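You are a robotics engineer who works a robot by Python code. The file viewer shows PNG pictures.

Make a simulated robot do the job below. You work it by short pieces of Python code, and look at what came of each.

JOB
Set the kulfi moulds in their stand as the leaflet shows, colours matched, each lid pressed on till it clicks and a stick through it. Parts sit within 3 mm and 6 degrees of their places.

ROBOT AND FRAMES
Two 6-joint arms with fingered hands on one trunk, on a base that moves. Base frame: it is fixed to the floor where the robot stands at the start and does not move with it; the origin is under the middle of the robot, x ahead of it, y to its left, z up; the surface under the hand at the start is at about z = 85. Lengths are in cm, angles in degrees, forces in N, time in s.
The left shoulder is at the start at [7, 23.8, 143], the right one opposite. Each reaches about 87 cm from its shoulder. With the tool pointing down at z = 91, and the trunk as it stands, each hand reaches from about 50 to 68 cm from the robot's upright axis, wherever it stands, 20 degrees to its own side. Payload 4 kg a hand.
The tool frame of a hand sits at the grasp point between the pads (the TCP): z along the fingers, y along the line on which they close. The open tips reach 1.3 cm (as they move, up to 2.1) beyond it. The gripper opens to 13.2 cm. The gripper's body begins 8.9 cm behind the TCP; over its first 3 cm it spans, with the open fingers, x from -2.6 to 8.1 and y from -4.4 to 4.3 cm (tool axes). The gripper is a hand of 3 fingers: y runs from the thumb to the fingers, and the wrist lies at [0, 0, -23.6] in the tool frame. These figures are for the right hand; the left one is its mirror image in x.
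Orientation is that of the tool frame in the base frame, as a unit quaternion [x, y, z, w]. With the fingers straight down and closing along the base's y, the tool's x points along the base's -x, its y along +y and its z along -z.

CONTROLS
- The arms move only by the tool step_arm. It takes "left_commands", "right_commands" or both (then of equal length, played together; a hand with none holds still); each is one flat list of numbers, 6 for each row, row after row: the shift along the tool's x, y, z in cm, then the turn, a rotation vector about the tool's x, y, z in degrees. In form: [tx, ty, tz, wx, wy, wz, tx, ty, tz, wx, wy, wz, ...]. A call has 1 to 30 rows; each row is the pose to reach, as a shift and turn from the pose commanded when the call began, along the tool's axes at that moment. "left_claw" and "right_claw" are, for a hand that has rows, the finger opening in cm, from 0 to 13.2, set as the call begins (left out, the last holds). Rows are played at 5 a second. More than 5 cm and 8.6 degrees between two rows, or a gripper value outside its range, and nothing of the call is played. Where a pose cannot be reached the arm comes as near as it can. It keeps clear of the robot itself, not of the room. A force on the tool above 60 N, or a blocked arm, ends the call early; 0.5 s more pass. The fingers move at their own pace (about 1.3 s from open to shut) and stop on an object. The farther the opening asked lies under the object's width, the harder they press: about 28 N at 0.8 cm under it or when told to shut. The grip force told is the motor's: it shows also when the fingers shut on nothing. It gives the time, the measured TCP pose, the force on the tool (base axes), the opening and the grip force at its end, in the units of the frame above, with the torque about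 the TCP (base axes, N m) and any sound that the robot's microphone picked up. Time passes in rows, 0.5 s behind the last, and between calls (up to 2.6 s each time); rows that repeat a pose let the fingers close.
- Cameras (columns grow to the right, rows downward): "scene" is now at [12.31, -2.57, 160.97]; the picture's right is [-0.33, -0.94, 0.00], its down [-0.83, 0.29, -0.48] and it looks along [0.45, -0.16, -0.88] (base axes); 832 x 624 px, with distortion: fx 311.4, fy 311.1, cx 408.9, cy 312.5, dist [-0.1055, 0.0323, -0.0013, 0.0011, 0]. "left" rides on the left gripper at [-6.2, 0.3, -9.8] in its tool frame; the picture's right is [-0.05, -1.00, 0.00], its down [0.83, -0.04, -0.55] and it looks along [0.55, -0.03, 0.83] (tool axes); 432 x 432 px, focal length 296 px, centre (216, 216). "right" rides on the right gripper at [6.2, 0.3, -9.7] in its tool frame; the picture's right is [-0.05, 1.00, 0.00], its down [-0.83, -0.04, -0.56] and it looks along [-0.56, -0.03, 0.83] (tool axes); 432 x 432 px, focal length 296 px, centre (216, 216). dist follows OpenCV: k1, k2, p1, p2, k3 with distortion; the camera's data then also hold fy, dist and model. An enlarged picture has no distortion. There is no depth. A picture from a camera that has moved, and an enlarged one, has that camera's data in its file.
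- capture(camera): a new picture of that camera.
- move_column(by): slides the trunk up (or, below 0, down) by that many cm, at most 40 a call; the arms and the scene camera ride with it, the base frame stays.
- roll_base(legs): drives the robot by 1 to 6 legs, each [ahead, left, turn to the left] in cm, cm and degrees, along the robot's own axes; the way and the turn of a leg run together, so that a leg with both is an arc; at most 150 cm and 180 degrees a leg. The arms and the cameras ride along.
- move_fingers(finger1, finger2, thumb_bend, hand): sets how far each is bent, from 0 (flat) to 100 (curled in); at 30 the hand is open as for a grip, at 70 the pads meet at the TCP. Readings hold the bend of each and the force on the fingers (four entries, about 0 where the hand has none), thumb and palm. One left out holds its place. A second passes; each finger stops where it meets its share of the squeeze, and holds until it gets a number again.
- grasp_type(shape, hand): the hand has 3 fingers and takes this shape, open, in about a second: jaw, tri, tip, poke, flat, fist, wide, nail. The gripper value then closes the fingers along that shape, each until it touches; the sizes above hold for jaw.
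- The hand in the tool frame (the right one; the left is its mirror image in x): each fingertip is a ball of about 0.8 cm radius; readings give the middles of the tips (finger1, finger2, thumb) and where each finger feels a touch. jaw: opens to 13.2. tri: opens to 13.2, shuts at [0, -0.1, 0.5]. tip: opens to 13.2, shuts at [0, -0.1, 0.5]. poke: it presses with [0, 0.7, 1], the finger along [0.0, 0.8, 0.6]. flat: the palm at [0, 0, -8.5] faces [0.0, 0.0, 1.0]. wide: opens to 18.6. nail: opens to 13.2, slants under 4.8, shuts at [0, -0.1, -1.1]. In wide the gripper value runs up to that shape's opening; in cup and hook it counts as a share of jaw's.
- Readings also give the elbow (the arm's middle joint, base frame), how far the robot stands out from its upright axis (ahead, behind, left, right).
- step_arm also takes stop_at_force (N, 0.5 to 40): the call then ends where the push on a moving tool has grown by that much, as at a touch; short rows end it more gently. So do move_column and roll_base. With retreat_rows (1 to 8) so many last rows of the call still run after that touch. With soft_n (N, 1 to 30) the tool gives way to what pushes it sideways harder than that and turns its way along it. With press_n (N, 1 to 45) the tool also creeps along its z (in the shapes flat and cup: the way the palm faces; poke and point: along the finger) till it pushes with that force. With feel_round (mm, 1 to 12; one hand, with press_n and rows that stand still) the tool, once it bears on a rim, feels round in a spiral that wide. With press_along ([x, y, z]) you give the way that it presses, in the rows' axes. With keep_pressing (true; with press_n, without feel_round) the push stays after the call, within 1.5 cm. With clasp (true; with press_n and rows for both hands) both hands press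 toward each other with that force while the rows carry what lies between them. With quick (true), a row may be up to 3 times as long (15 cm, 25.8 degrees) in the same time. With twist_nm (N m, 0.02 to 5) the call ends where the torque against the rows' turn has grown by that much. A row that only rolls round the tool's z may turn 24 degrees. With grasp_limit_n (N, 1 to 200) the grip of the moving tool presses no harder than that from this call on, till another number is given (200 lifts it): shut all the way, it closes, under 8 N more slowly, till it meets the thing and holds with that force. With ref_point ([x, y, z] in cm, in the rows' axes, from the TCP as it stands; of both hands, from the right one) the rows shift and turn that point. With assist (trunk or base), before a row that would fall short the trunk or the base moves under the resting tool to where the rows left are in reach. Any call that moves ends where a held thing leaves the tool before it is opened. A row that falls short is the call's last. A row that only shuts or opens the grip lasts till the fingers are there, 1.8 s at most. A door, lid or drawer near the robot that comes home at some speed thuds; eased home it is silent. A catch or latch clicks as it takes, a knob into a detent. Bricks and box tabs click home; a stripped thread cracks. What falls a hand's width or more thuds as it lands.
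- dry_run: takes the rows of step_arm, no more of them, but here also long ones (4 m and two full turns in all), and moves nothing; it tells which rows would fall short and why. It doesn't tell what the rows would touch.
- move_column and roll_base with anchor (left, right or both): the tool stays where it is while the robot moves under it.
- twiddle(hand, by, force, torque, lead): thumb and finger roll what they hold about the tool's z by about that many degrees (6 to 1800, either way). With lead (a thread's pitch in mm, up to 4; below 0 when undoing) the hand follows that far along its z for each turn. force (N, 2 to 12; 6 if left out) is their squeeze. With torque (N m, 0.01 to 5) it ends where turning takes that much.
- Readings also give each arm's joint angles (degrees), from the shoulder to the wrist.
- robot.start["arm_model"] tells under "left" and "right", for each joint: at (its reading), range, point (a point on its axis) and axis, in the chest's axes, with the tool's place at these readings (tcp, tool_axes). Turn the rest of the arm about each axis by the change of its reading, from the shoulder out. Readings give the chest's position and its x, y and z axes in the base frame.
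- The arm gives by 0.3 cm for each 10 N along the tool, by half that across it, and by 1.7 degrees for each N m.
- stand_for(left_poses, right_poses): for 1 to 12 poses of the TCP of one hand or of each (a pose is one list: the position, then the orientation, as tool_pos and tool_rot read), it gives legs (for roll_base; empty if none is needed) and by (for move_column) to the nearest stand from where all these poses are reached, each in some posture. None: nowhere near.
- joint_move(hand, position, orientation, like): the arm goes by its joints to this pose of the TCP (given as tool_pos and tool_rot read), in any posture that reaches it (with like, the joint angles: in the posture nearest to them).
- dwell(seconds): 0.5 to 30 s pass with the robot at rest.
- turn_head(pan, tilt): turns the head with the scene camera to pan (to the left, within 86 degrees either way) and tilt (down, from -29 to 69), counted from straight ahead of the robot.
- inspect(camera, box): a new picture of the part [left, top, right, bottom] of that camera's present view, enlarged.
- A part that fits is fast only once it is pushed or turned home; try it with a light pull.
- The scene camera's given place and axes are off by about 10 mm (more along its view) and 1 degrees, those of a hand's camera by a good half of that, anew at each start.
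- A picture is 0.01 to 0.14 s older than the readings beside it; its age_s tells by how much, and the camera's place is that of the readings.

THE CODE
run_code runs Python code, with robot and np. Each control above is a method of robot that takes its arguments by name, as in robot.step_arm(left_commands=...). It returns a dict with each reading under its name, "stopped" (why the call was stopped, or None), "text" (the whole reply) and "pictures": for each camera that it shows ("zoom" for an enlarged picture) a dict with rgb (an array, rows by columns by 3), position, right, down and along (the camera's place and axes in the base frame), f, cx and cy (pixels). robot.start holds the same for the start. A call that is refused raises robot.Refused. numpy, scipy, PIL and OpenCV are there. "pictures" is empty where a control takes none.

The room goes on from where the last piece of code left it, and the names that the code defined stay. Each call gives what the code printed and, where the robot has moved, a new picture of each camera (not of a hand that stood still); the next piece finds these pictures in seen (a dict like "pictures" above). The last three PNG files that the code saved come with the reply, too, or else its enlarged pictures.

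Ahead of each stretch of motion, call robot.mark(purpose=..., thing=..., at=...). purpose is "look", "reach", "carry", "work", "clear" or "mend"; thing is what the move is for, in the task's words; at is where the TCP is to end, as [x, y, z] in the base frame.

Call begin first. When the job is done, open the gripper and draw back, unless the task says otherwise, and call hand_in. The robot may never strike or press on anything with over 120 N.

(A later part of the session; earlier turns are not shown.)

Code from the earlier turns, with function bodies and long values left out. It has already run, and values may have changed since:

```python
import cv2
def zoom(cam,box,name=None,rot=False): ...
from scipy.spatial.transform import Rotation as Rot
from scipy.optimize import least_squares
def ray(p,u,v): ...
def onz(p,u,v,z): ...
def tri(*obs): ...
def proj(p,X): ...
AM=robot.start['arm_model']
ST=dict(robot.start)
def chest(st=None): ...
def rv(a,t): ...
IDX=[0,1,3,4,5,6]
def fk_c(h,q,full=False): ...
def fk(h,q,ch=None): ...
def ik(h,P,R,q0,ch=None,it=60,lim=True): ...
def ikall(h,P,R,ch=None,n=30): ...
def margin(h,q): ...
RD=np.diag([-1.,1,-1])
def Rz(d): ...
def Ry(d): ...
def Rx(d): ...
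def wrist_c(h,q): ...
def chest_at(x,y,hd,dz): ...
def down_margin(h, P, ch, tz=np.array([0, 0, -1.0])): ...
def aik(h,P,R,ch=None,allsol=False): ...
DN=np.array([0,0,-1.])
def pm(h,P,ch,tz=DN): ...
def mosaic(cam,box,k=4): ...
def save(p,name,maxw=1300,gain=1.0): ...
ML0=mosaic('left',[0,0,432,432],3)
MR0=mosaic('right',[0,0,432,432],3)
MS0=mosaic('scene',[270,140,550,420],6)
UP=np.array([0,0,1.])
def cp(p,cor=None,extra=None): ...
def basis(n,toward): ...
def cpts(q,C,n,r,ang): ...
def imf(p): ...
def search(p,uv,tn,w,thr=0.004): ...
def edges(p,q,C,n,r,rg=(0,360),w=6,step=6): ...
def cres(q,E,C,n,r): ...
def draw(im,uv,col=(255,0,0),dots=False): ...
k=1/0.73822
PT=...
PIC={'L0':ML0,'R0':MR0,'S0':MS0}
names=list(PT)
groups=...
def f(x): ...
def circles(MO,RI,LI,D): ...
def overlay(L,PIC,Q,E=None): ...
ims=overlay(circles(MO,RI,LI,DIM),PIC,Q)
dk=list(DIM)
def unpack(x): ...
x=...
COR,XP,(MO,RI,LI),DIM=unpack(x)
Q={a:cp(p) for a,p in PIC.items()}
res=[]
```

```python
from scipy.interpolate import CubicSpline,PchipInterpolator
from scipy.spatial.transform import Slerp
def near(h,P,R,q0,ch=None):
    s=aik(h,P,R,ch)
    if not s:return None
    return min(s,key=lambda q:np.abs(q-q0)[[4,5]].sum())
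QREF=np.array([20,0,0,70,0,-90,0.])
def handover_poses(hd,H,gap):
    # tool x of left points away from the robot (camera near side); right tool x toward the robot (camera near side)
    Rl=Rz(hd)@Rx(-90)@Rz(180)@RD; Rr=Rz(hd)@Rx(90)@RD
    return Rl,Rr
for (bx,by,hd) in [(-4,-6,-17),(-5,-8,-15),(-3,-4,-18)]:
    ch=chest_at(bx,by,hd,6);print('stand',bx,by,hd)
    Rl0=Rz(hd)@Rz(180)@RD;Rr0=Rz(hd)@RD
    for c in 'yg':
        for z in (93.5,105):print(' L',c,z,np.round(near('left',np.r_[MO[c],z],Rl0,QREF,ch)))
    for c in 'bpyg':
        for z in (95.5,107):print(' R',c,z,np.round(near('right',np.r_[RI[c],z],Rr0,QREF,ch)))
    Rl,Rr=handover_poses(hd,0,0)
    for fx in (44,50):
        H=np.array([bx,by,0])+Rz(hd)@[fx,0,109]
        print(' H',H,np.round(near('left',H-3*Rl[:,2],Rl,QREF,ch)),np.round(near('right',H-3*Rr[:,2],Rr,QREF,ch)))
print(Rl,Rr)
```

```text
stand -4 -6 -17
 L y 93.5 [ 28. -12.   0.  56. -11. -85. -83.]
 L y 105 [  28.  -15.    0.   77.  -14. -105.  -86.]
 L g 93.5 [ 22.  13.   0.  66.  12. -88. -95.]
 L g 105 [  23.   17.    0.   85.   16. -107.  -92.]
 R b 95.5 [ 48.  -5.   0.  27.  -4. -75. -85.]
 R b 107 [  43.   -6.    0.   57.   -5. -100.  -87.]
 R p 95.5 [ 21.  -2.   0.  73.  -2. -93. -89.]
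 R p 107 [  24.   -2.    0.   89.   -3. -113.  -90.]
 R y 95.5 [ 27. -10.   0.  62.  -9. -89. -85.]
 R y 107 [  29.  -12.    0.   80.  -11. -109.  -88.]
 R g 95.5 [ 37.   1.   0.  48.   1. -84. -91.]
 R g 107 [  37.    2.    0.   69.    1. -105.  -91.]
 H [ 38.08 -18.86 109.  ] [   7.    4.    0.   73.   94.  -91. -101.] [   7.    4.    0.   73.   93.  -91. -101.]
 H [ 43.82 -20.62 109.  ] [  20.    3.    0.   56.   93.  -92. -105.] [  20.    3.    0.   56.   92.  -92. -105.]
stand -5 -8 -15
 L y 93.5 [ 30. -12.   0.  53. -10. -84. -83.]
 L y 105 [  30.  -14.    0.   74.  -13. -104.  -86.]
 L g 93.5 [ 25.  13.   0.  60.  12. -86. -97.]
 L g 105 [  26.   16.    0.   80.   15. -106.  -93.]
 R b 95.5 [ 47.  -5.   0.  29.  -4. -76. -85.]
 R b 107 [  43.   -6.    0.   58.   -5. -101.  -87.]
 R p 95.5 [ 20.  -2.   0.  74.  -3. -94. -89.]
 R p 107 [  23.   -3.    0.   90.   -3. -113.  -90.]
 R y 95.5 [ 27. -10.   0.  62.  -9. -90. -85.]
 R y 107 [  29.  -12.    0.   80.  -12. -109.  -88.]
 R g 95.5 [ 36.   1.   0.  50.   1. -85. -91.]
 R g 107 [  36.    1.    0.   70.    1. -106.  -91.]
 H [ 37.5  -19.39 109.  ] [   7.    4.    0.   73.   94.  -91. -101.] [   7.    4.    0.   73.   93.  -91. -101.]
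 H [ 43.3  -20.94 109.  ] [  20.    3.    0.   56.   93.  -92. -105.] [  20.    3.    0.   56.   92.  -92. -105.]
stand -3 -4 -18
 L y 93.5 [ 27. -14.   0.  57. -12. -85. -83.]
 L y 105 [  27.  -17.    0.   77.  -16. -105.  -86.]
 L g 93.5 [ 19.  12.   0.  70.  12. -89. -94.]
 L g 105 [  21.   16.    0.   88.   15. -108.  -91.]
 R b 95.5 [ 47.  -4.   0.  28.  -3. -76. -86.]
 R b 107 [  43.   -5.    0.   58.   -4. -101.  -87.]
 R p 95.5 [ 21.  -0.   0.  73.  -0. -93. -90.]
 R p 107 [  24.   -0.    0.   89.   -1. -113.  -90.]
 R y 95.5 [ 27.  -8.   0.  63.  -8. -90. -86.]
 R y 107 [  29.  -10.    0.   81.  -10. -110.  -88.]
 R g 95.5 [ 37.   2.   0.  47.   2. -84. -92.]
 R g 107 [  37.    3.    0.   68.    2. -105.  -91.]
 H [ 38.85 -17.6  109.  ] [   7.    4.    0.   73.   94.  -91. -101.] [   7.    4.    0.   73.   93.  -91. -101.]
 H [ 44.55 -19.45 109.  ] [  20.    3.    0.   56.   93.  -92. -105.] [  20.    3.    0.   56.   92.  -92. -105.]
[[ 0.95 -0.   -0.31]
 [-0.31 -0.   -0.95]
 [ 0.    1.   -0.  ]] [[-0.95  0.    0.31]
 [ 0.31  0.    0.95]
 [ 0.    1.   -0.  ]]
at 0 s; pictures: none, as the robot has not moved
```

```python
LOG=[]
def meas(h,st=None):
    st=st or ST;return np.array(st[h+'_tool_pos'],float),Rot.from_quat(st[h+'_tool_rot']).as_matrix()
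CMD={h:meas(h) for h in ('left','right')}
def upd(r,sync=()):
    global LAST
    LAST=r
    ST.update({a:b for a,b in r.items() if a not in('pictures',)})
    for h in sync:CMD[h]=meas(h)
    LOG.append(dict(st={a:b for a,b in ST.items() if a not in ('pictures','arm_model')},cmd=dict(CMD),cams={c:{a:b for a,b in p.items() if a!='rgb'} for c,p in r.get('pictures',{}).items()}))
    return r
def rep(hs=('left','right')):
    print('t',ST['t'],'stopped:',ST['stopped'],'| base',ST['robot x, y, heading'],'chest z',ST['chest position'][2])
    for h in hs:
        P,R=meas(h);print(' ',h,P,'dP',P-CMD[h][0],'dR',np.degrees(Rot.from_matrix(R@CMD[h][1].T).as_rotvec()),'F',ST[h+'_ft_force'],'T',ST[h+'_ft_torque'],'gap',ST[h+'_finger_gap'],'grip',ST[h+'_grasp_force'],'ff',ST[h+'_finger forces'],'q',np.round(ST[h+'_joint angles']))
    ex=[l for l in LAST['text'].split('\n') if not l.startswith(('left_','right_','t:','trunk travel','robot x','stands out','chest ','head pan'))]
    if ex:print('  >>',' | '.join(ex))
def dense(wps,vmax,wmax,rnd):
    Ps=np.array([w[0] for w in wps],float);Rs=Rot.from_matrix(np.array([w[1] for w in wps]))
    d=[max(np.linalg.norm(Ps[i+1]-Ps[i])/vmax,np.degrees((Rs[i+1]*Rs[i].inv()).magnitude())/wmax,1e-3) for i in range(len(wps)-1)]
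    s=np.r_[0,np.cumsum(d)];u=np.linspace(0,s[-1],600)
    P=np.stack([np.interp(u,s,Ps[:,i]) for i in range(3)],1);q=Slerp(s,Rs)(np.clip(u,0,s[-1])).as_quat()
    for i in range(1,len(q)):
        if q[i]@q[i-1]<0:q[i]*=-1
    X=np.c_[P,q];m=int(min(rnd/s[-1],0.45)*600)
    if m>1 and len(wps)>2:
        Xp=np.r_[2*X[0]-X[m:0:-1],X,2*X[-1]-X[-2:-m-2:-1]];kk=np.hanning(2*m+1);kk/=kk.sum()
        X=np.stack([np.convolve(Xp[:,i],kk,'valid') for i in range(7)],1)
    return X,s[-1]
def ease(n,a=0.25):
    t=np.linspace(0,1,2001);v=np.minimum(1,np.minimum(t,1-t)/a+0.15);s=np.cumsum(v);s=(s-s[0])/(s[-1]-s[0]);return np.interp(np.arange(1,n+1)/n,t,s),v.mean()
def plan(paths,vmax=4.2,wmax=7.8,rnd=1.5,n=None,start=None,a=0.25):
    start=start or CMD
    D={h:dense([start[h]]+list(w),vmax,wmax,rnd) for h,w in paths.items()}
    n=n or max(2,int(np.ceil(max(d[1] for d in D.values())/ease(5,a)[1])))
    s=ease(n,a)[0];out={}
    for h,(X,_) in D.items():
        Y=np.stack([np.interp(s*599,np.arange(600),X[:,i]) for i in range(7)],1)
        out[h]=[(y[:3],Rot.from_quat(y[3:]).as_matrix()) for y in Y];out[h][-1]=(np.array(paths[h][-1][0],float),paths[h][-1][1])
    return out
def check(pl,ch=None,q0=None,show=True):
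    ok=True
    for h,ps in pl.items():
        q=np.array(q0[h] if q0 else ST[h+'_joint angles']);qs=[]
        for P,R in ps:
            q=near(h,np.array(P)-KOFF(h),R,q,ch)
            if q is None:ok=False;print(h,'unreachable',P);break
            qs.append(q)
        else:
            qs=np.array(qs);m=min(margin(h,a) for a in qs);ok&=m>0
            if show:print(h,len(ps),'rows; margin',round(m,1),'min',np.round(qs.min(0)),'max',np.round(qs.max(0)),'step',np.round(np.abs(np.diff(qs,axis=0)).max(),1) if len(qs)>1 else 0)
    return ok
def KOFF(h): return meas(h)[0]-fk(h,ST[h+'_joint angles'])[0]
def rows(h,ps):
    P0,R0=CMD[h];return [float(round(v,4)) for P,R in ps for v in np.r_[R0.T@(P-P0),np.degrees(Rot.from_matrix(R0.T@R).as_rotvec())]]
def dry(pl):
    r=robot.dry_run(**{h+'_commands':rows(h,ps) for h,ps in pl.items()});print(r['text'][:600]);return r
def run(pl,claw={},**kw):
    a={h+'_commands':rows(h,ps) for h,ps in pl.items()};a.update({h+'_claw':float(v) for h,v in claw.items()})
    r=robot.step_arm(**a,**kw)
    for h,ps in pl.items():CMD[h]=ps[-1]
    upd(r,sync=list(pl) if (r['stopped'] or 'press_n' in kw or 'soft_n' in kw) else ());return r
def hold(h,n):return {h:[CMD[h]]*n}
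def mark(purpose,thing,at):robot.mark(purpose=purpose,thing=thing,at=[float(round(v,1)) for v in at])

mark('reach','yellow mould',[52.4,-10,104])
upd(robot.move_column(by=6),sync=('left','right'));rep()
pl=plan({'left':[(np.array([61.5,10.2,106.5]),Rz(-35)@RD),(np.array([58,11.8,106]),Rz(-110)@RD),(np.array([55.2,12.8,104]),Rz(-179.5)@RD)]})
check(pl);dry(pl)
pl2=plan({'left':[(np.array([61.5,10.2,106.5]),Rz(35)@RD),(np.array([58,11.8,106]),Rz(110)@RD),(np.array([55.2,12.8,104]),Rz(179.5)@RD)]})
check(pl2);dry(pl2)
```

```text
t 1.3 stopped: None | base [0.16, 0.11, 0.0] chest z 148.8
  left [ 63.95   9.15 103.78] dP [0. 0. 0.] dR [0. 0. 0.] F [1.0, -0.3, 0.3] T [0.0, 0.03, 0.0] gap 13.16 grip 0.0 ff [0.0, 0.1, 0.0, 0.0, 0.0, 0.0] q [ 50. -14.   0.  37.  -9. -89. 101.]
  right [ 39.91 -33.02 119.14] dP [0. 0. 0.] dR [0. 0. 0.] F [-0.1, 0.4, 0.3] T [0.0, 0.01, -0.01] gap 13.2 grip 0.0 ff [0.0, 0.0, 0.0, 0.1, 0.0, 0.0] q [-34. 145.   0. 126. -65.  32. 129.]
left 29 rows; margin 7.7 min [  27.  -15.    0.   38.  -14. -105.  -86.] max [ 50. -14.   0.  77.  -9. -89. 100.] step 8.1
left hand would fall short: row 14, 15, 16, 17, 18, 19, 20, 21, 22, 23, 24, 25, 26, 27, 28, 29 (row 14: the arm would meet the robot's body; short by 0.2 cm and 4.0 degrees; no clear posture reaches the last pose from here; it does with the base -7.1 cm ahead and -7.1 to the left; it does with the tool turned by [-15.0, 0.0, 0.0] degrees about the base axes; with assist the robot looks for a place from which the rows are in reach)
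left fingertips at the last pose, as now bent (base frame): [[53.8, 5.5, 103.7], [56.2, 5.6, 103.7], [54.9, 20.5, 103.8]]
left 29 rows; margin -5.8 min [  27.  -15.    0.   38.  -14. -104. -178.] max [ 50. -14.   0.  77.  -9. -89. 175.] step 352.8
left hand would fall short: row 14, 15, 16, 17, 18, 19, 20, 21, 22, 23, 24, 25, 26, 27, 28, 29 (row 14: joint 6 at its end (1 is at the shoulder); short by 0.3 cm and 10.0 degrees; no clear posture reaches the last pose from here; it does with the base -7.1 cm ahead and -7.1 to the left; it does with the tool turned by [-15.0, 0.0, 0.0] degrees about the base axes; with assist the robot looks for a place from which the rows are in reach)
left fingertips at the last pose, as now bent (base frame): [[53.7, 5.6, 103.7], [56.1, 5.5, 103.7], [55.0, 20.5, 103.8]]
at 1 s; pictures: scene, right, left
```

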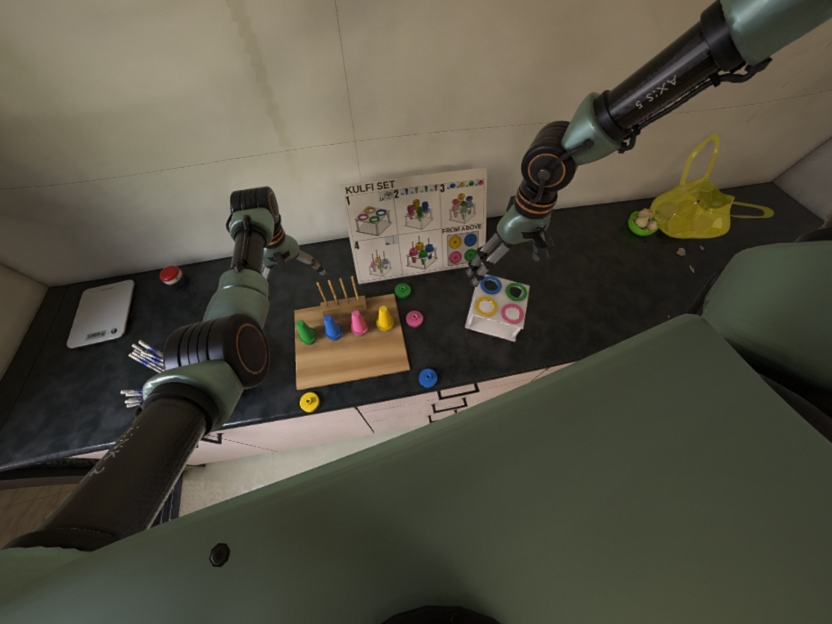

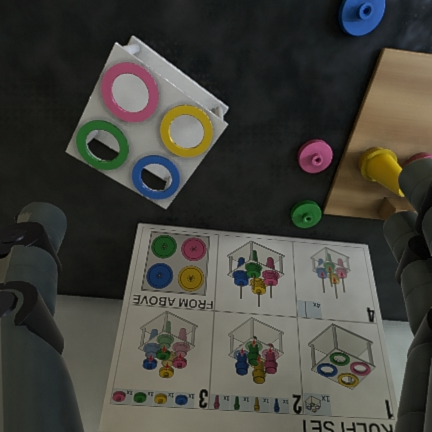

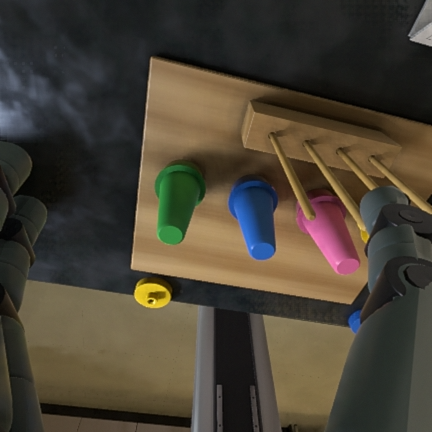

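```python
import re
ML1=mosaic('left',[100,40,432,330],3);MR1=mosaic('right',[50,0,432,240],3);MS1=mosaic('scene',[285,260,540,420],6)
def jpose(h,q):
    P,R=fk(h,q);return P+KOFF(h),R
for j1,j4 in [(45,50),(35,60),(28,60),(20,70),(10,80),(0,90),(-10,100),(28,35),(55,30)]:
    j2s=np.arange(4,-23,-1.0)
    ps=[jpose('left',[j1,j2,0,j4,j2,-(j1+j4),80]) for j2 in j2s]
    r=robot.dry_run(left_commands=rows('left',ps));t=r['text']
    m=re.search(r'\(row (\d+): ([^;]*);',t)
    print(j1,j4,(j2s[int(m.group(1))-1],m.group(2)) if m else t[:100])
print(r.keys())
```

```text
45 50 (np.float64(-18.0), "the arm would meet the robot's body")
35 60 (np.float64(-16.0), "the arm would meet the robot's body")
28 60 (np.float64(-13.0), "the arm would meet the robot's body")
20 70 (np.float64(-11.0), "the arm would meet the robot's body")
10 80 (np.float64(-11.0), "the arm would meet the robot's body")
0 90 (np.float64(-11.0), "the arm would meet the robot's body")
-10 100 (np.float64(4.0), "the arm would meet the robot's body")
28 35 (np.float64(-14.0), "the arm would meet the robot's body")
55 30 (np.float64(-21.0), "the arm would meet the robot's body")
dict_keys(['stopped', 'text', 'left hand would fall short', 'left fingertips at the last pose, as now bent (base frame)', 'pictures'])
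at 1 s; pictures: scene, 075_zoom.png, 076_zoom.png, 077_zoom.png
```

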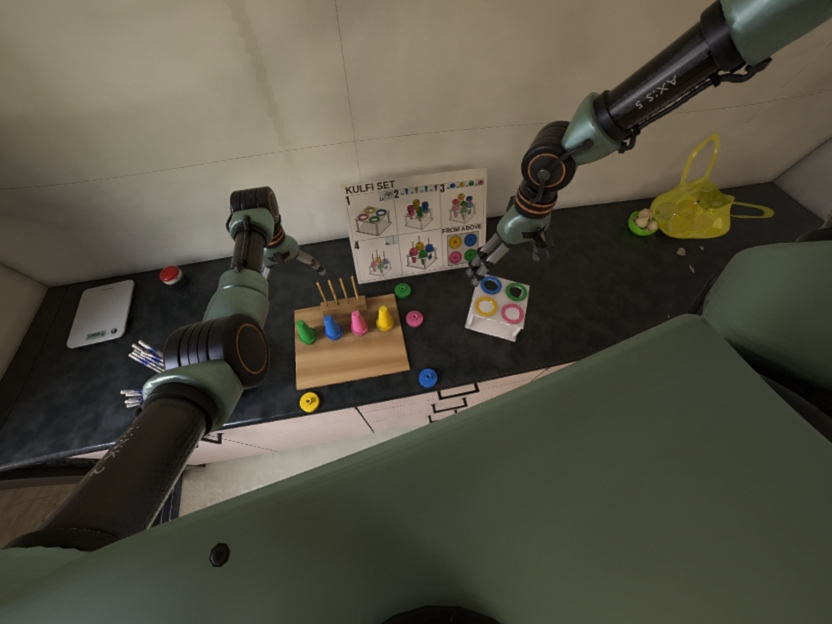

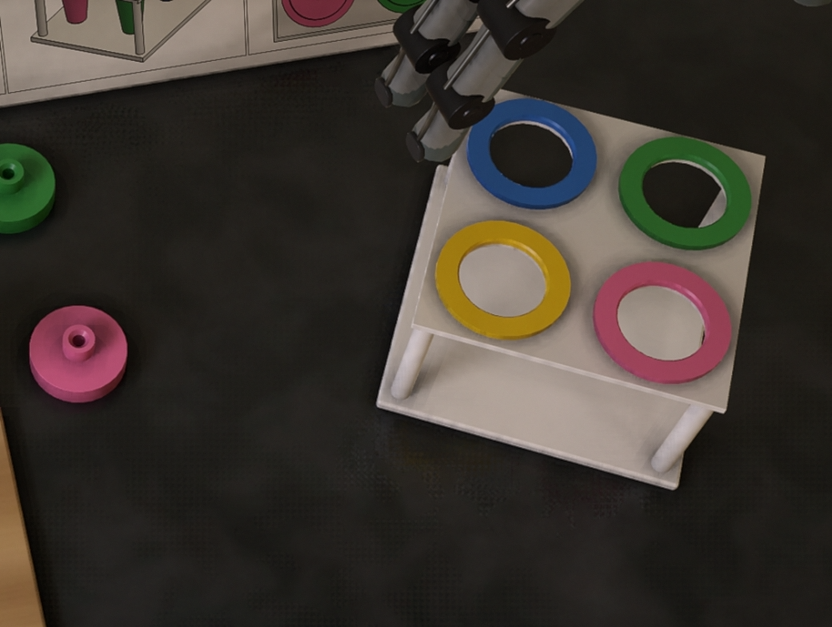

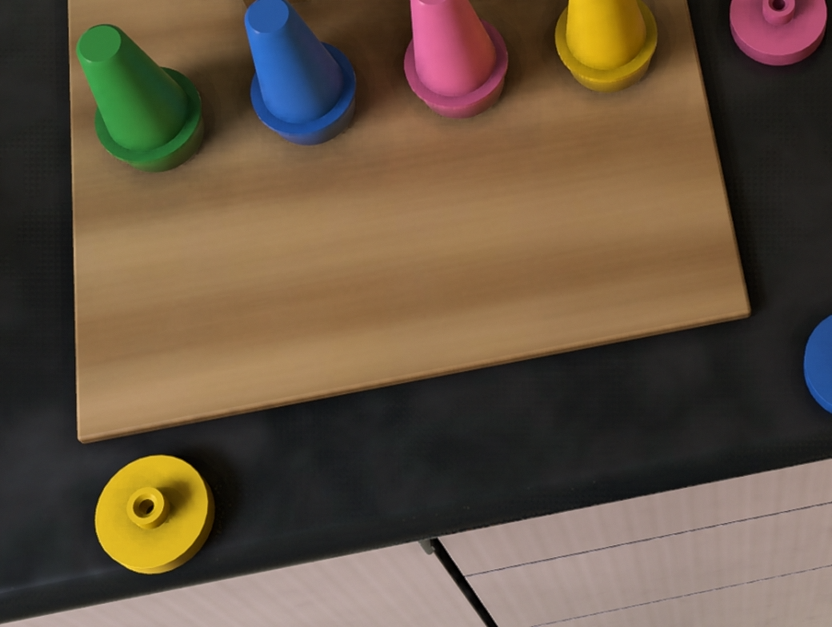

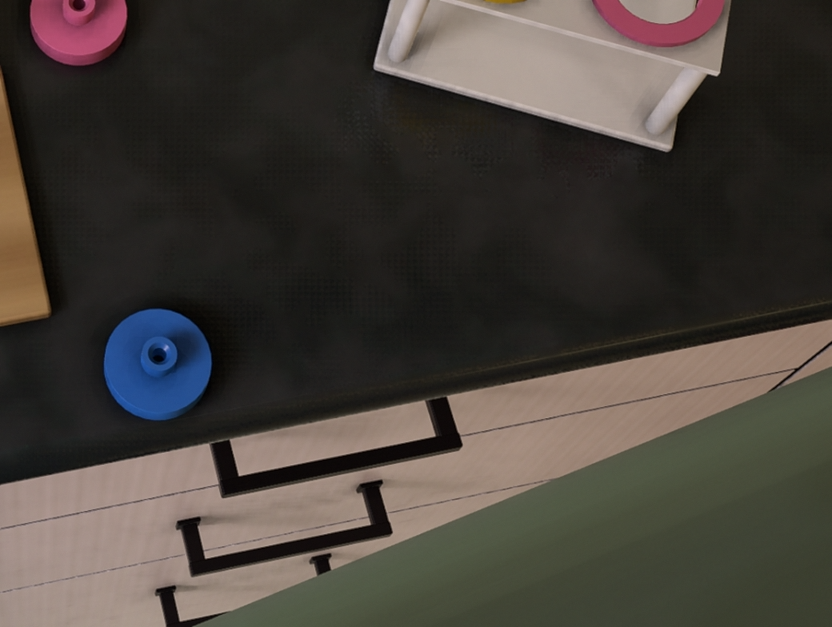

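```python
def j2min(j1):return np.interp(j1,[20,28,35,45,55,65],[-10,-12,-15,-17,-20,-22])
def margin(h,q):
    rg=np.array(AM[h]['range']);return min(np.minimum(q-rg[:,0],rg[:,1]-q)[IDX].min(),q[1]-j2min(q[0]))
def pm(h,P,ch,tz=DN):
    s=aik(h,np.array(P)-ch[1]@[0.48,0,-0.3],tz,ch)
    if not s:return -99
    q=s[0];return min(q[0]+66,q[1]-j2min(q[0]),(q[3]-15)/2,144-q[3],115-q[5],70-q[1])
res=[]
for dz in (5.85,2,-2):
 for x_ in range(-18,1,1):
  for y in range(-24,9,2):
    if x_>0.15*y+0.5:continue
    for hd in (-25,-20,-15,-10,-5,0):
      ch=chest_at(x_,y,hd,dz);m={}
      for c in 'y':
        for z in (93.5,98):m['m'+c+str(z)]=pm('left',np.r_[MO[c],z],ch)
      if min(m.values())<-2:continue
      m['mg']=pm('left',np.r_[MO['g'],93.5],ch)
      for c in 'gbpy':
        for z in (95.5,104):m['r'+c+str(z)]=pm('right',np.r_[RI[c],z],ch)
      res.append((min(m.values()),x_,y,hd,dz,m))
res.sort(key=lambda r:-r[0])
for r in res[:12]:print(np.round(r[0],1),r[1:5],{k_:round(float(v),1) for k_,v in r[5].items()})
```

```text
2.0 (-8, -8, -15, 2) {'my93.5': 4.0, 'my98': 3.0, 'mg': 22.6, 'rg95.5': 16.5, 'rg104': 10.6, 'rb95.5': 5.0, 'rb104': 11.5, 'rp95.5': 7.8, 'rp104': 2.0, 'ry95.5': 2.9, 'ry104': 2.2}
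1.8 (-11, -12, -10, 2) {'my93.5': 6.7, 'my98': 5.4, 'mg': 10.4, 'rg95.5': 17.1, 'rg104': 10.5, 'rb95.5': 1.8, 'rb104': 13.2, 'rp95.5': 8.3, 'rp104': 2.1, 'ry95.5': 4.5, 'ry104': 3.7}
1.7 (-9, -12, -10, 5.85) {'my93.5': 5.7, 'my98': 4.1, 'mg': 10.2, 'rg95.5': 16.9, 'rg104': 13.7, 'rb95.5': 3.2, 'rb104': 11.6, 'rp95.5': 7.7, 'rp104': 6.4, 'ry95.5': 3.1, 'ry104': 1.7}
1.7 (-8, -6, -15, 2) {'my93.5': 2.8, 'my98': 1.7, 'mg': 22.5, 'rg95.5': 15.5, 'rg104': 11.6, 'rb95.5': 2.3, 'rb104': 13.9, 'rp95.5': 10.6, 'rp104': 2.4, 'ry95.5': 5.5, 'ry104': 5.1}
1.7 (-10, -8, -10, 2) {'my93.5': 3.6, 'my98': 1.7, 'mg': 13.7, 'rg95.5': 17.3, 'rg104': 10.5, 'rb95.5': 5.9, 'rb104': 16.8, 'rp95.5': 13.5, 'rp104': 1.8, 'ry95.5': 8.4, 'ry104': 6.2}
1.6 (-8, -10, -10, 5.85) {'my93.5': 3.4, 'my98': 1.6, 'mg': 13.5, 'rg95.5': 18.3, 'rg104': 13.0, 'rb95.5': 7.9, 'rb104': 13.4, 'rp95.5': 10.2, 'rp104': 5.7, 'ry95.5': 4.5, 'ry104': 3.6}
1.4 (-10, -10, -10, 2) {'my93.5': 4.3, 'my98': 2.9, 'mg': 13.8, 'rg95.5': 18.5, 'rg104': 9.7, 'rb95.5': 7.4, 'rb104': 14.6, 'rp95.5': 10.7, 'rp104': 1.4, 'ry95.5': 5.8, 'ry104': 5.6}
1.1 (-10, -12, -10, 2) {'my93.5': 5.4, 'my98': 4.3, 'mg': 13.7, 'rg95.5': 17.0, 'rg104': 9.0, 'rb95.5': 8.3, 'rb104': 12.3, 'rp95.5': 7.9, 'rp104': 1.1, 'ry95.5': 3.3, 'ry104': 2.7}
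1.1 (-9, -10, -10, 5.85) {'my93.5': 4.9, 'my98': 2.8, 'mg': 10.3, 'rg95.5': 16.0, 'rg104': 14.4, 'rb95.5': 1.1, 'rb104': 13.9, 'rp95.5': 10.4, 'rp104': 6.6, 'ry95.5': 5.5, 'ry104': 4.5}
1.0 (-11, -14, -10, 2) {'my93.5': 7.9, 'my98': 6.9, 'mg': 10.0, 'rg95.5': 15.1, 'rg104': 9.9, 'rb95.5': 3.1, 'rb104': 10.9, 'rp95.5': 5.5, 'rp104': 2.1, 'ry95.5': 2.1, 'ry104': 1.0}
1.0 (-7, -8, -15, 2) {'my93.5': 2.4, 'my98': 1.4, 'mg': 22.7, 'rg95.5': 16.2, 'rg104': 9.1, 'rb95.5': 9.9, 'rb104': 10.8, 'rp95.5': 7.6, 'rp104': 1.0, 'ry95.5': 1.8, 'ry104': 1.2}
0.9 (-8, -14, -5, 5.85) {'my93.5': 3.0, 'my98': 0.9, 'mg': 5.6, 'rg95.5': 17.5, 'rg104': 9.6, 'rb95.5': 14.1, 'rb104': 13.6, 'rp95.5': 10.9, 'rp104': 3.7, 'ry95.5': 3.9, 'ry104': 3.0}
at 1 s; pictures: none, as the robot has not moved
```

```python
ch=chest_at(-8.3,-10.5,-11,5.85)
print({c:round(pm('left',np.r_[MO[c],93.5],ch),1) for c in 'gbpy'},{c:(round(pm('right',np.r_[RI[c],95.5],ch),1),round(pm('right',np.r_[RI[c],106.5],ch),1)) for c in 'gbpy'})
pl=plan({'left':[(np.array([62.5,10.5,105.5]),Rz(-35)@RD),(np.array([60.5,12.3,105]),Rz(-110)@RD),(np.array([59.6,12.6,103.6]),Rz(-179.5)@RD)]})
ok=check(pl);r=dry(pl)
if ok and 'would fall short' not in r['text']:
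    mark('reach','yellow mould',[52.4,-10,103.6])
    run(pl,{'left':5.0});rep()
```

```text
{'g': np.float64(13.7), 'b': np.float64(15.8), 'p': np.float64(11.0), 'y': np.float64(4.6)} {'g': (np.float64(17.0), np.float64(9.7)), 'b': (np.float64(4.2), np.float64(12.0)), 'p': (np.float64(8.6), np.float64(2.2)), 'y': (np.float64(3.5), np.float64(2.2))}
left 29 rows; margin 2.2 min [  36.  -14.    0.   38.  -11. -100.  -83.] max [ 50. -13.   0.  62.  -9. -89. 100.] step 8.0
every row is in reach
left fingertips at the last pose, as now bent (base frame): [[58.2, 5.3, 103.3], [60.6, 5.4, 103.3], [59.3, 20.3, 103.4]]
t 8.3 stopped: None | base [0.16, 0.11, 0.0] chest z 148.82
  left [ 59.4   12.74 103.78] dP [-0.2   0.14  0.18] dR [ 0.23 -0.23  0.19] F [-0.3, -0.1, 0.1] T [0.0, -0.02, -0.02] gap 4.97 grip 0.1 ff [0.1, 0.1, 0.0, 0.0, 0.0, 0.0] q [ 36. -13.   0.  64. -11. -99. -84.]
  right [ 39.85 -33.14 119.26] dP [-0.06 -0.12  0.12] dR [0. 0. 0.] F [0.2, -0.8, -0.2] T [0.02, 0.01, -0.03] gap 13.2 grip 0.0 ff [0.0, 0.0, 0.1, 0.0, 0.1, 0.0] q [-34. 145.   0. 126. -64.  32. 129.]
  >> left joints allow a turn about the tool's z of: [80.0, -250.0]
at 8 s; pictures: scene, left
```

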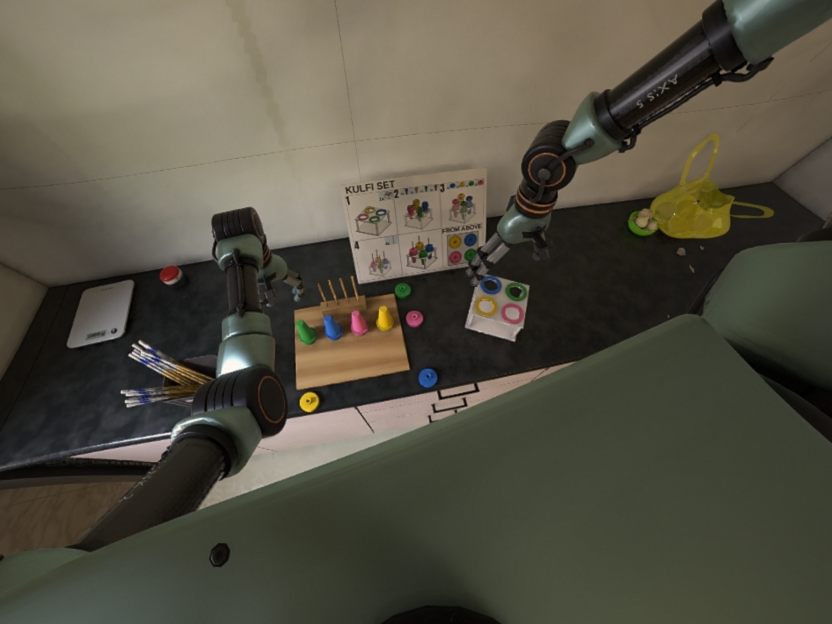

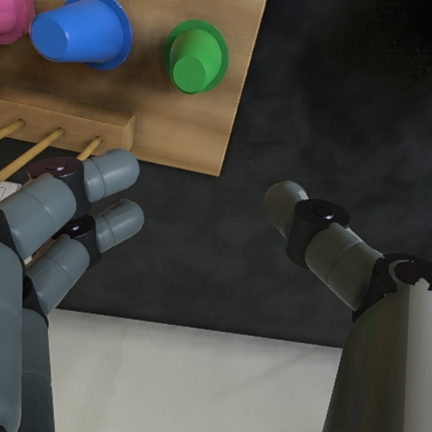

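```python
ML2=mosaic('left',[0,0,432,290],3);save(ML2,'a.png',gain=1.3)
def camtool(p,h,st):
    P,R=meas(h,st);M=np.c_[p['right'],p['down'],p['along']];return R.T@(p['position']-P),np.degrees(Rot.from_matrix(R.T@M).as_rotvec())
for p in (ML0,ML1,ML2):print('L',*camtool(p,'left',p['st']),p['position'],p['st']['left_tool_pos'],fk('left',p['st']['left_joint angles'],chest(p['st']))[0])
for p in (MR0,MR1):print('R',*camtool(p,'right',p['st']),p['position'],p['st']['right_tool_pos'],fk('right',p['st']['right_joint angles'],chest(p['st']))[0])
print(ST['left_fingertips'],ST['left_bend'])
for l in LOG:print(l['st']['chest position'],l['st']['chest axes'],{c:p['position'] for c,p in l['cams'].items()})
print(MS0['position'],MS1['position'],seen['scene']['position'],seen['left']['position'])
```

```text
L [-6.31  0.27 -9.77] [-25.89  27.26 -90.02] [ 70.26   9.46 107.57] [63.93, 9.19, 97.81] [63.46  9.22 98.13]
L [-6.3   0.25 -9.62] [-25.95  27.09 -90.07] [ 70.29   9.4  113.37] [63.95, 9.15, 103.78] [ 63.69   9.24 103.91]
L [-6.16  0.38 -9.63] [-25.91  27.29 -90.03] [ 53.21  12.25 113.38] [59.4, 12.74, 103.78] [ 59.17  12.72 103.95]
R [ 6.52  0.22 -9.8 ] [-26.04 -27.38  90.03] [ 33.47 -32.85 122.94] [39.95, -33.04, 113.11] [ 39.44 -33.   113.41]
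R [ 6.53  0.28 -9.73] [-25.94 -27.36  90.12] [ 33.42 -32.79 128.9 ] [39.91, -33.02, 119.14] [ 39.66 -32.95 119.27]
[[-1.19, 3.36, 0.53], [1.17, 3.3, 0.47], [0.03, -3.39, 0.36]] [55.0, 55.0, 55.0]
[0.57, -0.13, 148.8] [[1.0, 0.0, -0.0035], [0.0, 1.0, 0.0009], [0.0035, -0.0009, 1.0]] {}
[0.47, -0.21, 148.82] [[1.0, 0.0, -0.0028], [0.0, 1.0, 0.0009], [0.0028, -0.0009, 1.0]] {}
[ 12.31  -2.57 160.97] [ 12.4   -2.57 166.92] [ 12.29  -2.56 166.93] [ 53.21  12.25 113.38]
at 8 s; pictures: a.png
```

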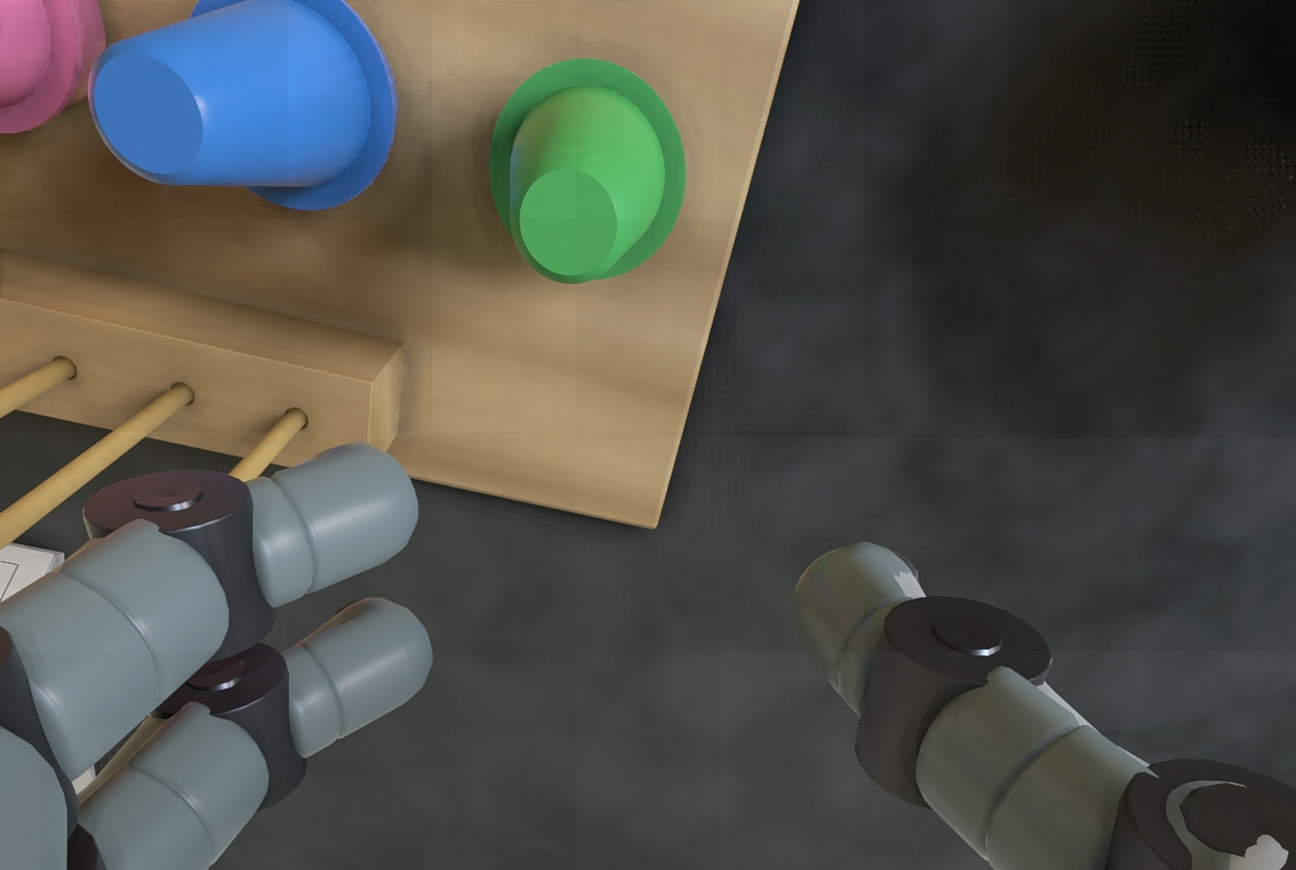

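```python
PIC.update(L1=ML1,R1=MR1,S1=MS1,L2=ML2)
Q={a:cp(p) for a,p in PIC.items()}
def circ2(MO,RI,LI,D):
    L=circles(MO,RI,LI,D)
    for c in 'gbp':
        L+=[('L1',np.r_[MO[c],D['zt']],D['rt'],(-100,100))]
        if c!='p':L+=[('L1',np.r_[MO[c],D['zc']],D['rc'],(-110,110)),('L2',np.r_[MO[c],D['zt']],D['rt'],(0,360) ),('L2',np.r_[MO[c],D['zc']],D['rc'],(-110,110))]
    L+=[('L1',np.r_[LI['y'],D['zl']],D['rl'],(80,280)),('L1',np.r_[LI['y'],D['zs']],D['rl'],(-70,70))]
    for c in 'gbpy':
        for a in ('R1','S1'):L+=[(a,np.r_[RI[c],D['zr']],D['ro'],(100,260))]+[(a,np.r_[LI[c],D['zl']],D['rl'],(90,270)),(a,np.r_[LI[c],D['zk']],D['rk'],(0,360))]*(a=='S1' or c!='y')
        L+=[('S1',np.r_[MO[c],D['zt']],D['rt'],(0,360))]
    return L
ims=overlay(circ2(MO,RI,LI,DIM),PIC,Q)
def drawtips(im,q,h,st):
    P,R=meas(h,st)
    for t in st[h+'_fingertips']:
        C=P+R@np.array(t);n=C-q['position'];n/=np.linalg.norm(n);a,b=basis(n,np.array([.3,.5,.8]));tt=np.linspace(0,2*np.pi,60)[:,None]
        draw(im,proj(q,C+0.8*(np.cos(tt)*a+np.sin(tt)*b)),(255,0,0))
drawtips(ims['L2'],Q['L2'],'left',ML2['st']);drawtips(ims['L0'],Q['L0'],'left',ML0['st']);drawtips(ims['R0'],Q['R0'],'right',MR0['st'])
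save(ims['L2'],'a.png');save(ims['L1'],'b.png');save(np.vstack([ims['R0'][420:800],ims['L0'][400:780]]),'c.png')
```

```text
at 8 s; pictures: a.png, b.png, c.png
```

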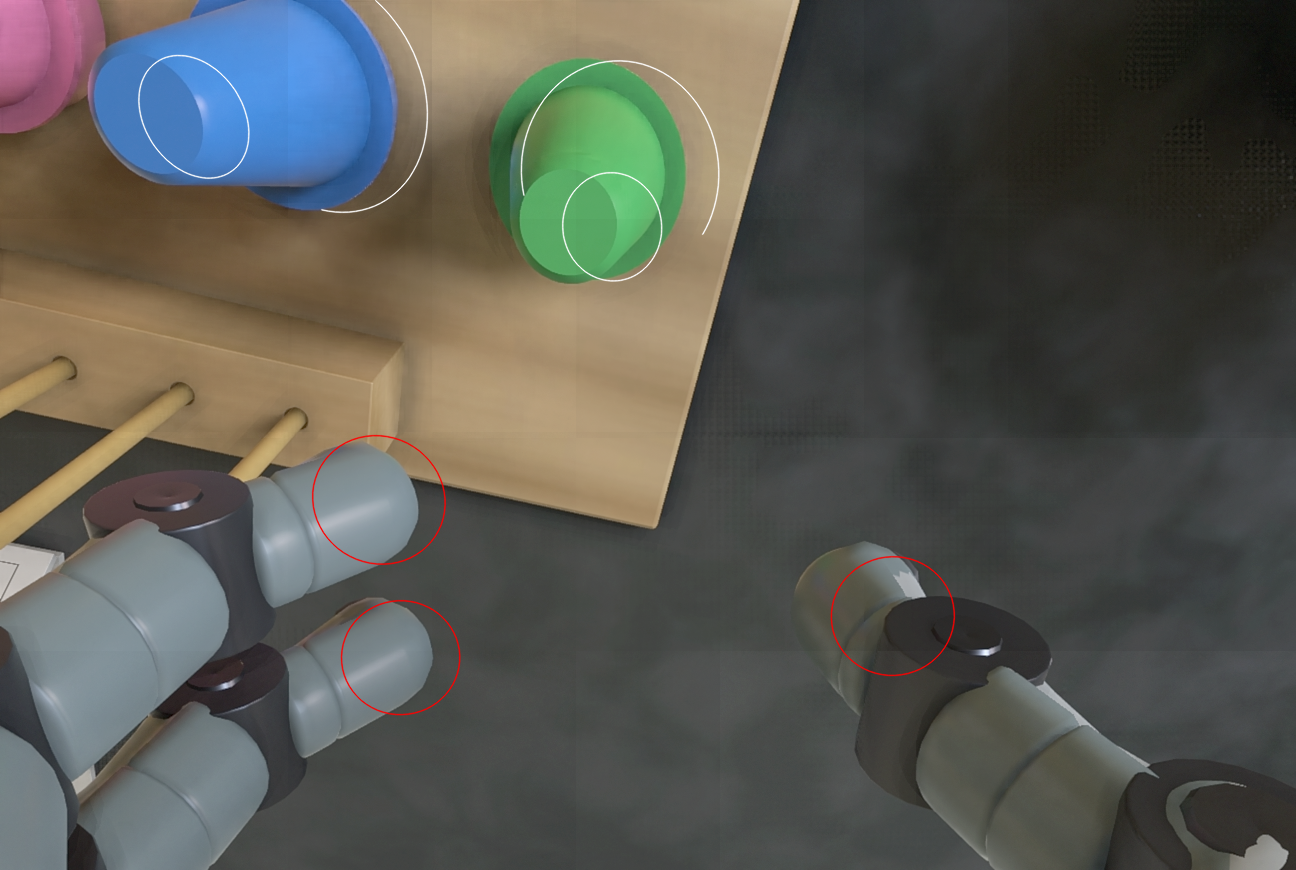

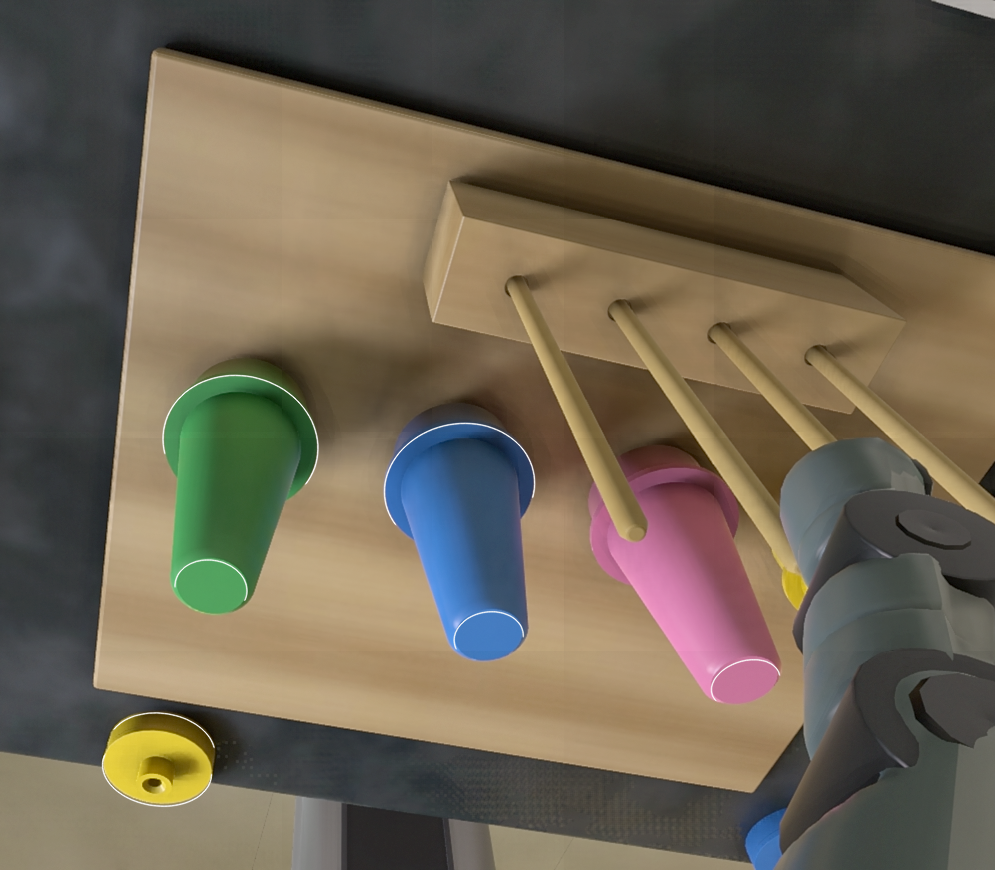

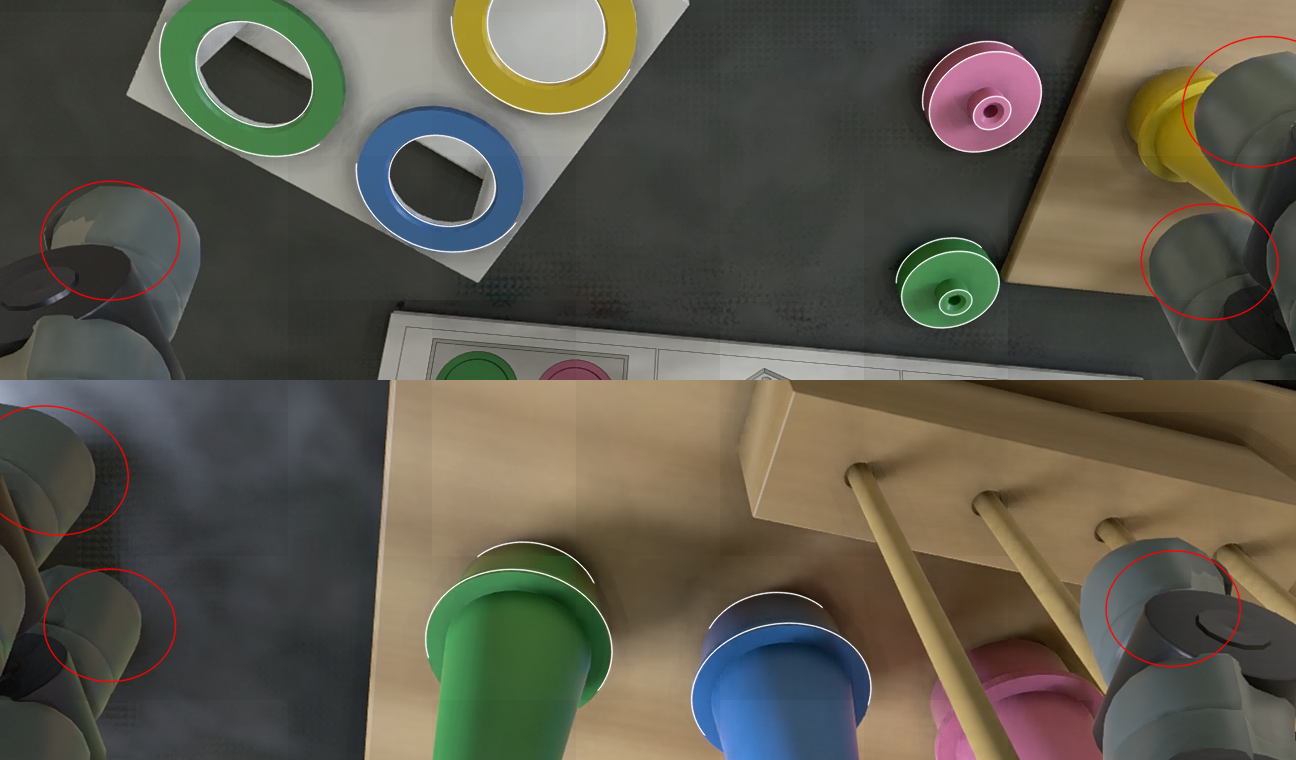

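```python
for n,uv in dict(bfl=(655,526),k2=(372,384),h1=(295,420),h2=(181,394),h3=(63,369),tg=(568,222),tb=(149,114)).items():PT[n]['L2']=uv
TIPS=[('L2','left',0,(354,503)),('L2','left',1,(375,655)),('L2','left',2,(855,602)),('R0','right',0,(1264,535)),('R0','right',1,(1213,690)),('R0','right',2,(132,667))]
views=list(PIC);nv=len(views);n0=len(x)
def getQ(y):
    cor=dict(scene=y[:6],left=y[6:12],right=y[12:18]);ex=y[n0:].reshape(-1,6)
    return {a:cp(PIC[a],cor,ex[i]) for i,a in enumerate(views)},cor
def fpts(y):
    Q,cor=getQ(y);X=dict(zip(names,y[18:18+3*len(names)].reshape(-1,3)))
    r=[y[:6]/[.6,.6,1,.6,.6,.6],y[6:18]/.35,(y[n0:].reshape(-1,6)/[.06,.06,.06,.08,.08,.08]).ravel()]
    for n in names:
        for a,uv in PT[n].items():r.append((proj(Q[a],X[n])[0]-uv)/2)
    for g in groups:r.append([(X[a][2]-X[g[0]][2])/.03 for a in g[1:]])
    for a,h,i,uv in TIPS:
        st=PIC[a]['st'];P,R=meas(h,st);r.append((proj(cp(PIC[a],cor),P+R@np.array(st[h+'_fingertips'][i]))[0]-uv)/10)
    return np.concatenate(r)
y=np.r_[x,np.zeros(6*nv)]
s=least_squares(fpts,y,loss='soft_l1',max_nfev=15);dy=s.x-y;y=s.x;print(s.cost,y[:18].reshape(3,6))
Q,cor=getQ(y);X=dict(zip(names,y[18:18+3*len(names)].reshape(-1,3)));print(X['tg'],X['bfl'],X['c1'],X['lp'])
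sh=dy[18:18+3*len(names)].reshape(-1,3)
i=18+3*len(names);xy=y[i:i+24].reshape(3,4,2)
xy[0]+=sh[0,:2];xy[1]+=sh[names.index('c2'),:2];xy[2]+=np.array([sh[names.index('l'+c),:2] for c in 'gbpy'])
for j,a in enumerate(dk):
    if a[0]=='z':y[i+24+j]+=sh[names.index({'zt':'tg','zc':'bfl','zb':'bfl','zr':'c2'}.get(a,'lp')),2]
for w in (8,4,3):
    _,X,(a1,a2,a3),D=unpack(y[:n0]);Q,cor=getQ(y)
    EE=[edges(PIC[a],Q[a],C,UP,r,rg,w,15) for a,C,r,rg in circ2(a1,a2,a3,D)]
    def f3(y):
        _,X,(a1,a2,a3),D=unpack(y[:n0]);Q,cor=getQ(y)
        return np.concatenate([fpts(y)]+[cres(Q[a],E,C,UP,r)/1.5 for E,(a,C,r,rg) in zip(EE,circ2(a1,a2,a3,D))])
    s=least_squares(f3,y,loss='soft_l1',max_nfev=5);y=s.x;print(s.cost,len(s.fun))
COR,XP,(MO,RI,LI),DIM=unpack(y[:n0])
print(COR,MO,RI,LI,{a:round(float(b),2) for a,b in DIM.items()},sep='\n');print(views,y[n0:].reshape(-1,6))
```

```text
10.972763777525767 [[-0.18 -0.02 -0.69  0.23  0.59  1.15]
 [ 0.53  0.23 -0.08 -0.15  0.09 -0.06]
 [-0.27 -0.2   0.19  0.17 -0.25  0.04]]
[56.09 11.62 95.67] [67.01 14.09 85.85] [ 34.74 -43.38  93.71] [ 51.42 -19.02  87.27]
787.7455415374359 1668
440.2930774244804 1636
237.5112587700661 1585
{'scene': array([-0.47,  0.27, -0.74,  0.42,  0.78,  1.26]), 'left': array([ 0.51,  0.23, -0.23, -0.22,  0.23, -0.03]), 'right': array([-0.24, -0.16,  0.2 ,  0.3 , -0.34,  0.06])}
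{'g': array([56.12, 11.58]), 'b': array([54.87,  4.3 ]), 'p': array([53.61, -2.98]), 'y': array([ 52.33, -10.26])}
{'g': array([ 45.26, -47.52]), 'b': array([ 49.88, -41.76]), 'p': array([ 39.51, -42.89]), 'y': array([ 44.1 , -37.16])}
{'g': array([ 61.93, -19.23]), 'b': array([ 33.32, -15.83]), 'p': array([ 51.43, -19.04]), 'y': array([38.18, 15.76])}
{'zt': 95.8, 'rt': 0.93, 'zc': 88.35, 'rc': 2.49, 'zb': 86.04, 'rm': 2.07, 'zr': 93.88, 'ro': 3.16, 'ri': 1.98, 'zl': 86.41, 'rl': 2.45, 'zk': 87.33, 'rk': 0.76, 'zs': 85.23}
['L0', 'R0', 'S0', 'L1', 'R1', 'S1', 'L2'] [[-0.02 -0.02 -0.03  0.   -0.05  0.02]
 [ 0.    0.01 -0.    0.04  0.01 -0.07]
 [ 0.01  0.01  0.   -0.01 -0.    0.01]
 [ 0.01  0.01  0.02 -0.05  0.02  0.  ]
 [ 0.01 -0.02 -0.   -0.04 -0.    0.04]
 [-0.02 -0.   -0.    0.01 -0.   -0.02]
 [-0.    0.01  0.01 -0.04 -0.03 -0.02]]
at 8 s; pictures: none, as the robot has not moved
```

```python
def base():return np.array(ST['robot x, y, heading'],float)
def drive(tx,ty,th,**kw):
    b=base();dth=th-b[2];d=Rz(-b[2]-dth/2)@np.array([tx-b[0],ty-b[1],0])/np.sinc(np.radians(dth/2)/np.pi)
    r=robot.roll_base(legs=[[float(d[0]),float(d[1]),float(dth)]],**kw);upd(r,sync=('left','right'));return r
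mark('reach','yellow mould',[52.3,-10,103.6])
drive(-8.3,-10.5,-11);rep();print(ST['stands out'],ST['chest position'],ST['chest axes'])
```

```text
t 10.2 stopped: None | base [-8.59, -10.92, -11.0] chest z 148.82
  left [ 51.99  -9.82 103.87] dP [0. 0. 0.] dR [0. 0. 0.] F [-0.4, 0.4, 0.0] T [0.03, 0.01, 0.01] gap 4.97 grip 0.0 ff [0.1, 0.0, 0.1, 0.0, 0.0, 0.0] q [ 35. -13.   0.  64. -11. -99. -84.]
  right [ 24.08 -51.12 119.14] dP [0. 0. 0.] dR [0. 0. 0.] F [-0.3, -0.3, 0.0] T [0.01, -0.01, 0.02] gap 13.2 grip 0.1 ff [0.1, 0.1, 0.0, 0.0, 0.0, 0.1] q [-34. 145.   0. 126. -64.  32. 129.]
[63.1, 26.5, 29.9, 50.2] [-8.5, -11.16, 148.82] [[0.9812, -0.1932, -0.001], [0.1932, 0.9812, 0.0031], [0.0004, -0.0032, 1.0]]
at 10 s; pictures: scene, right, left
```

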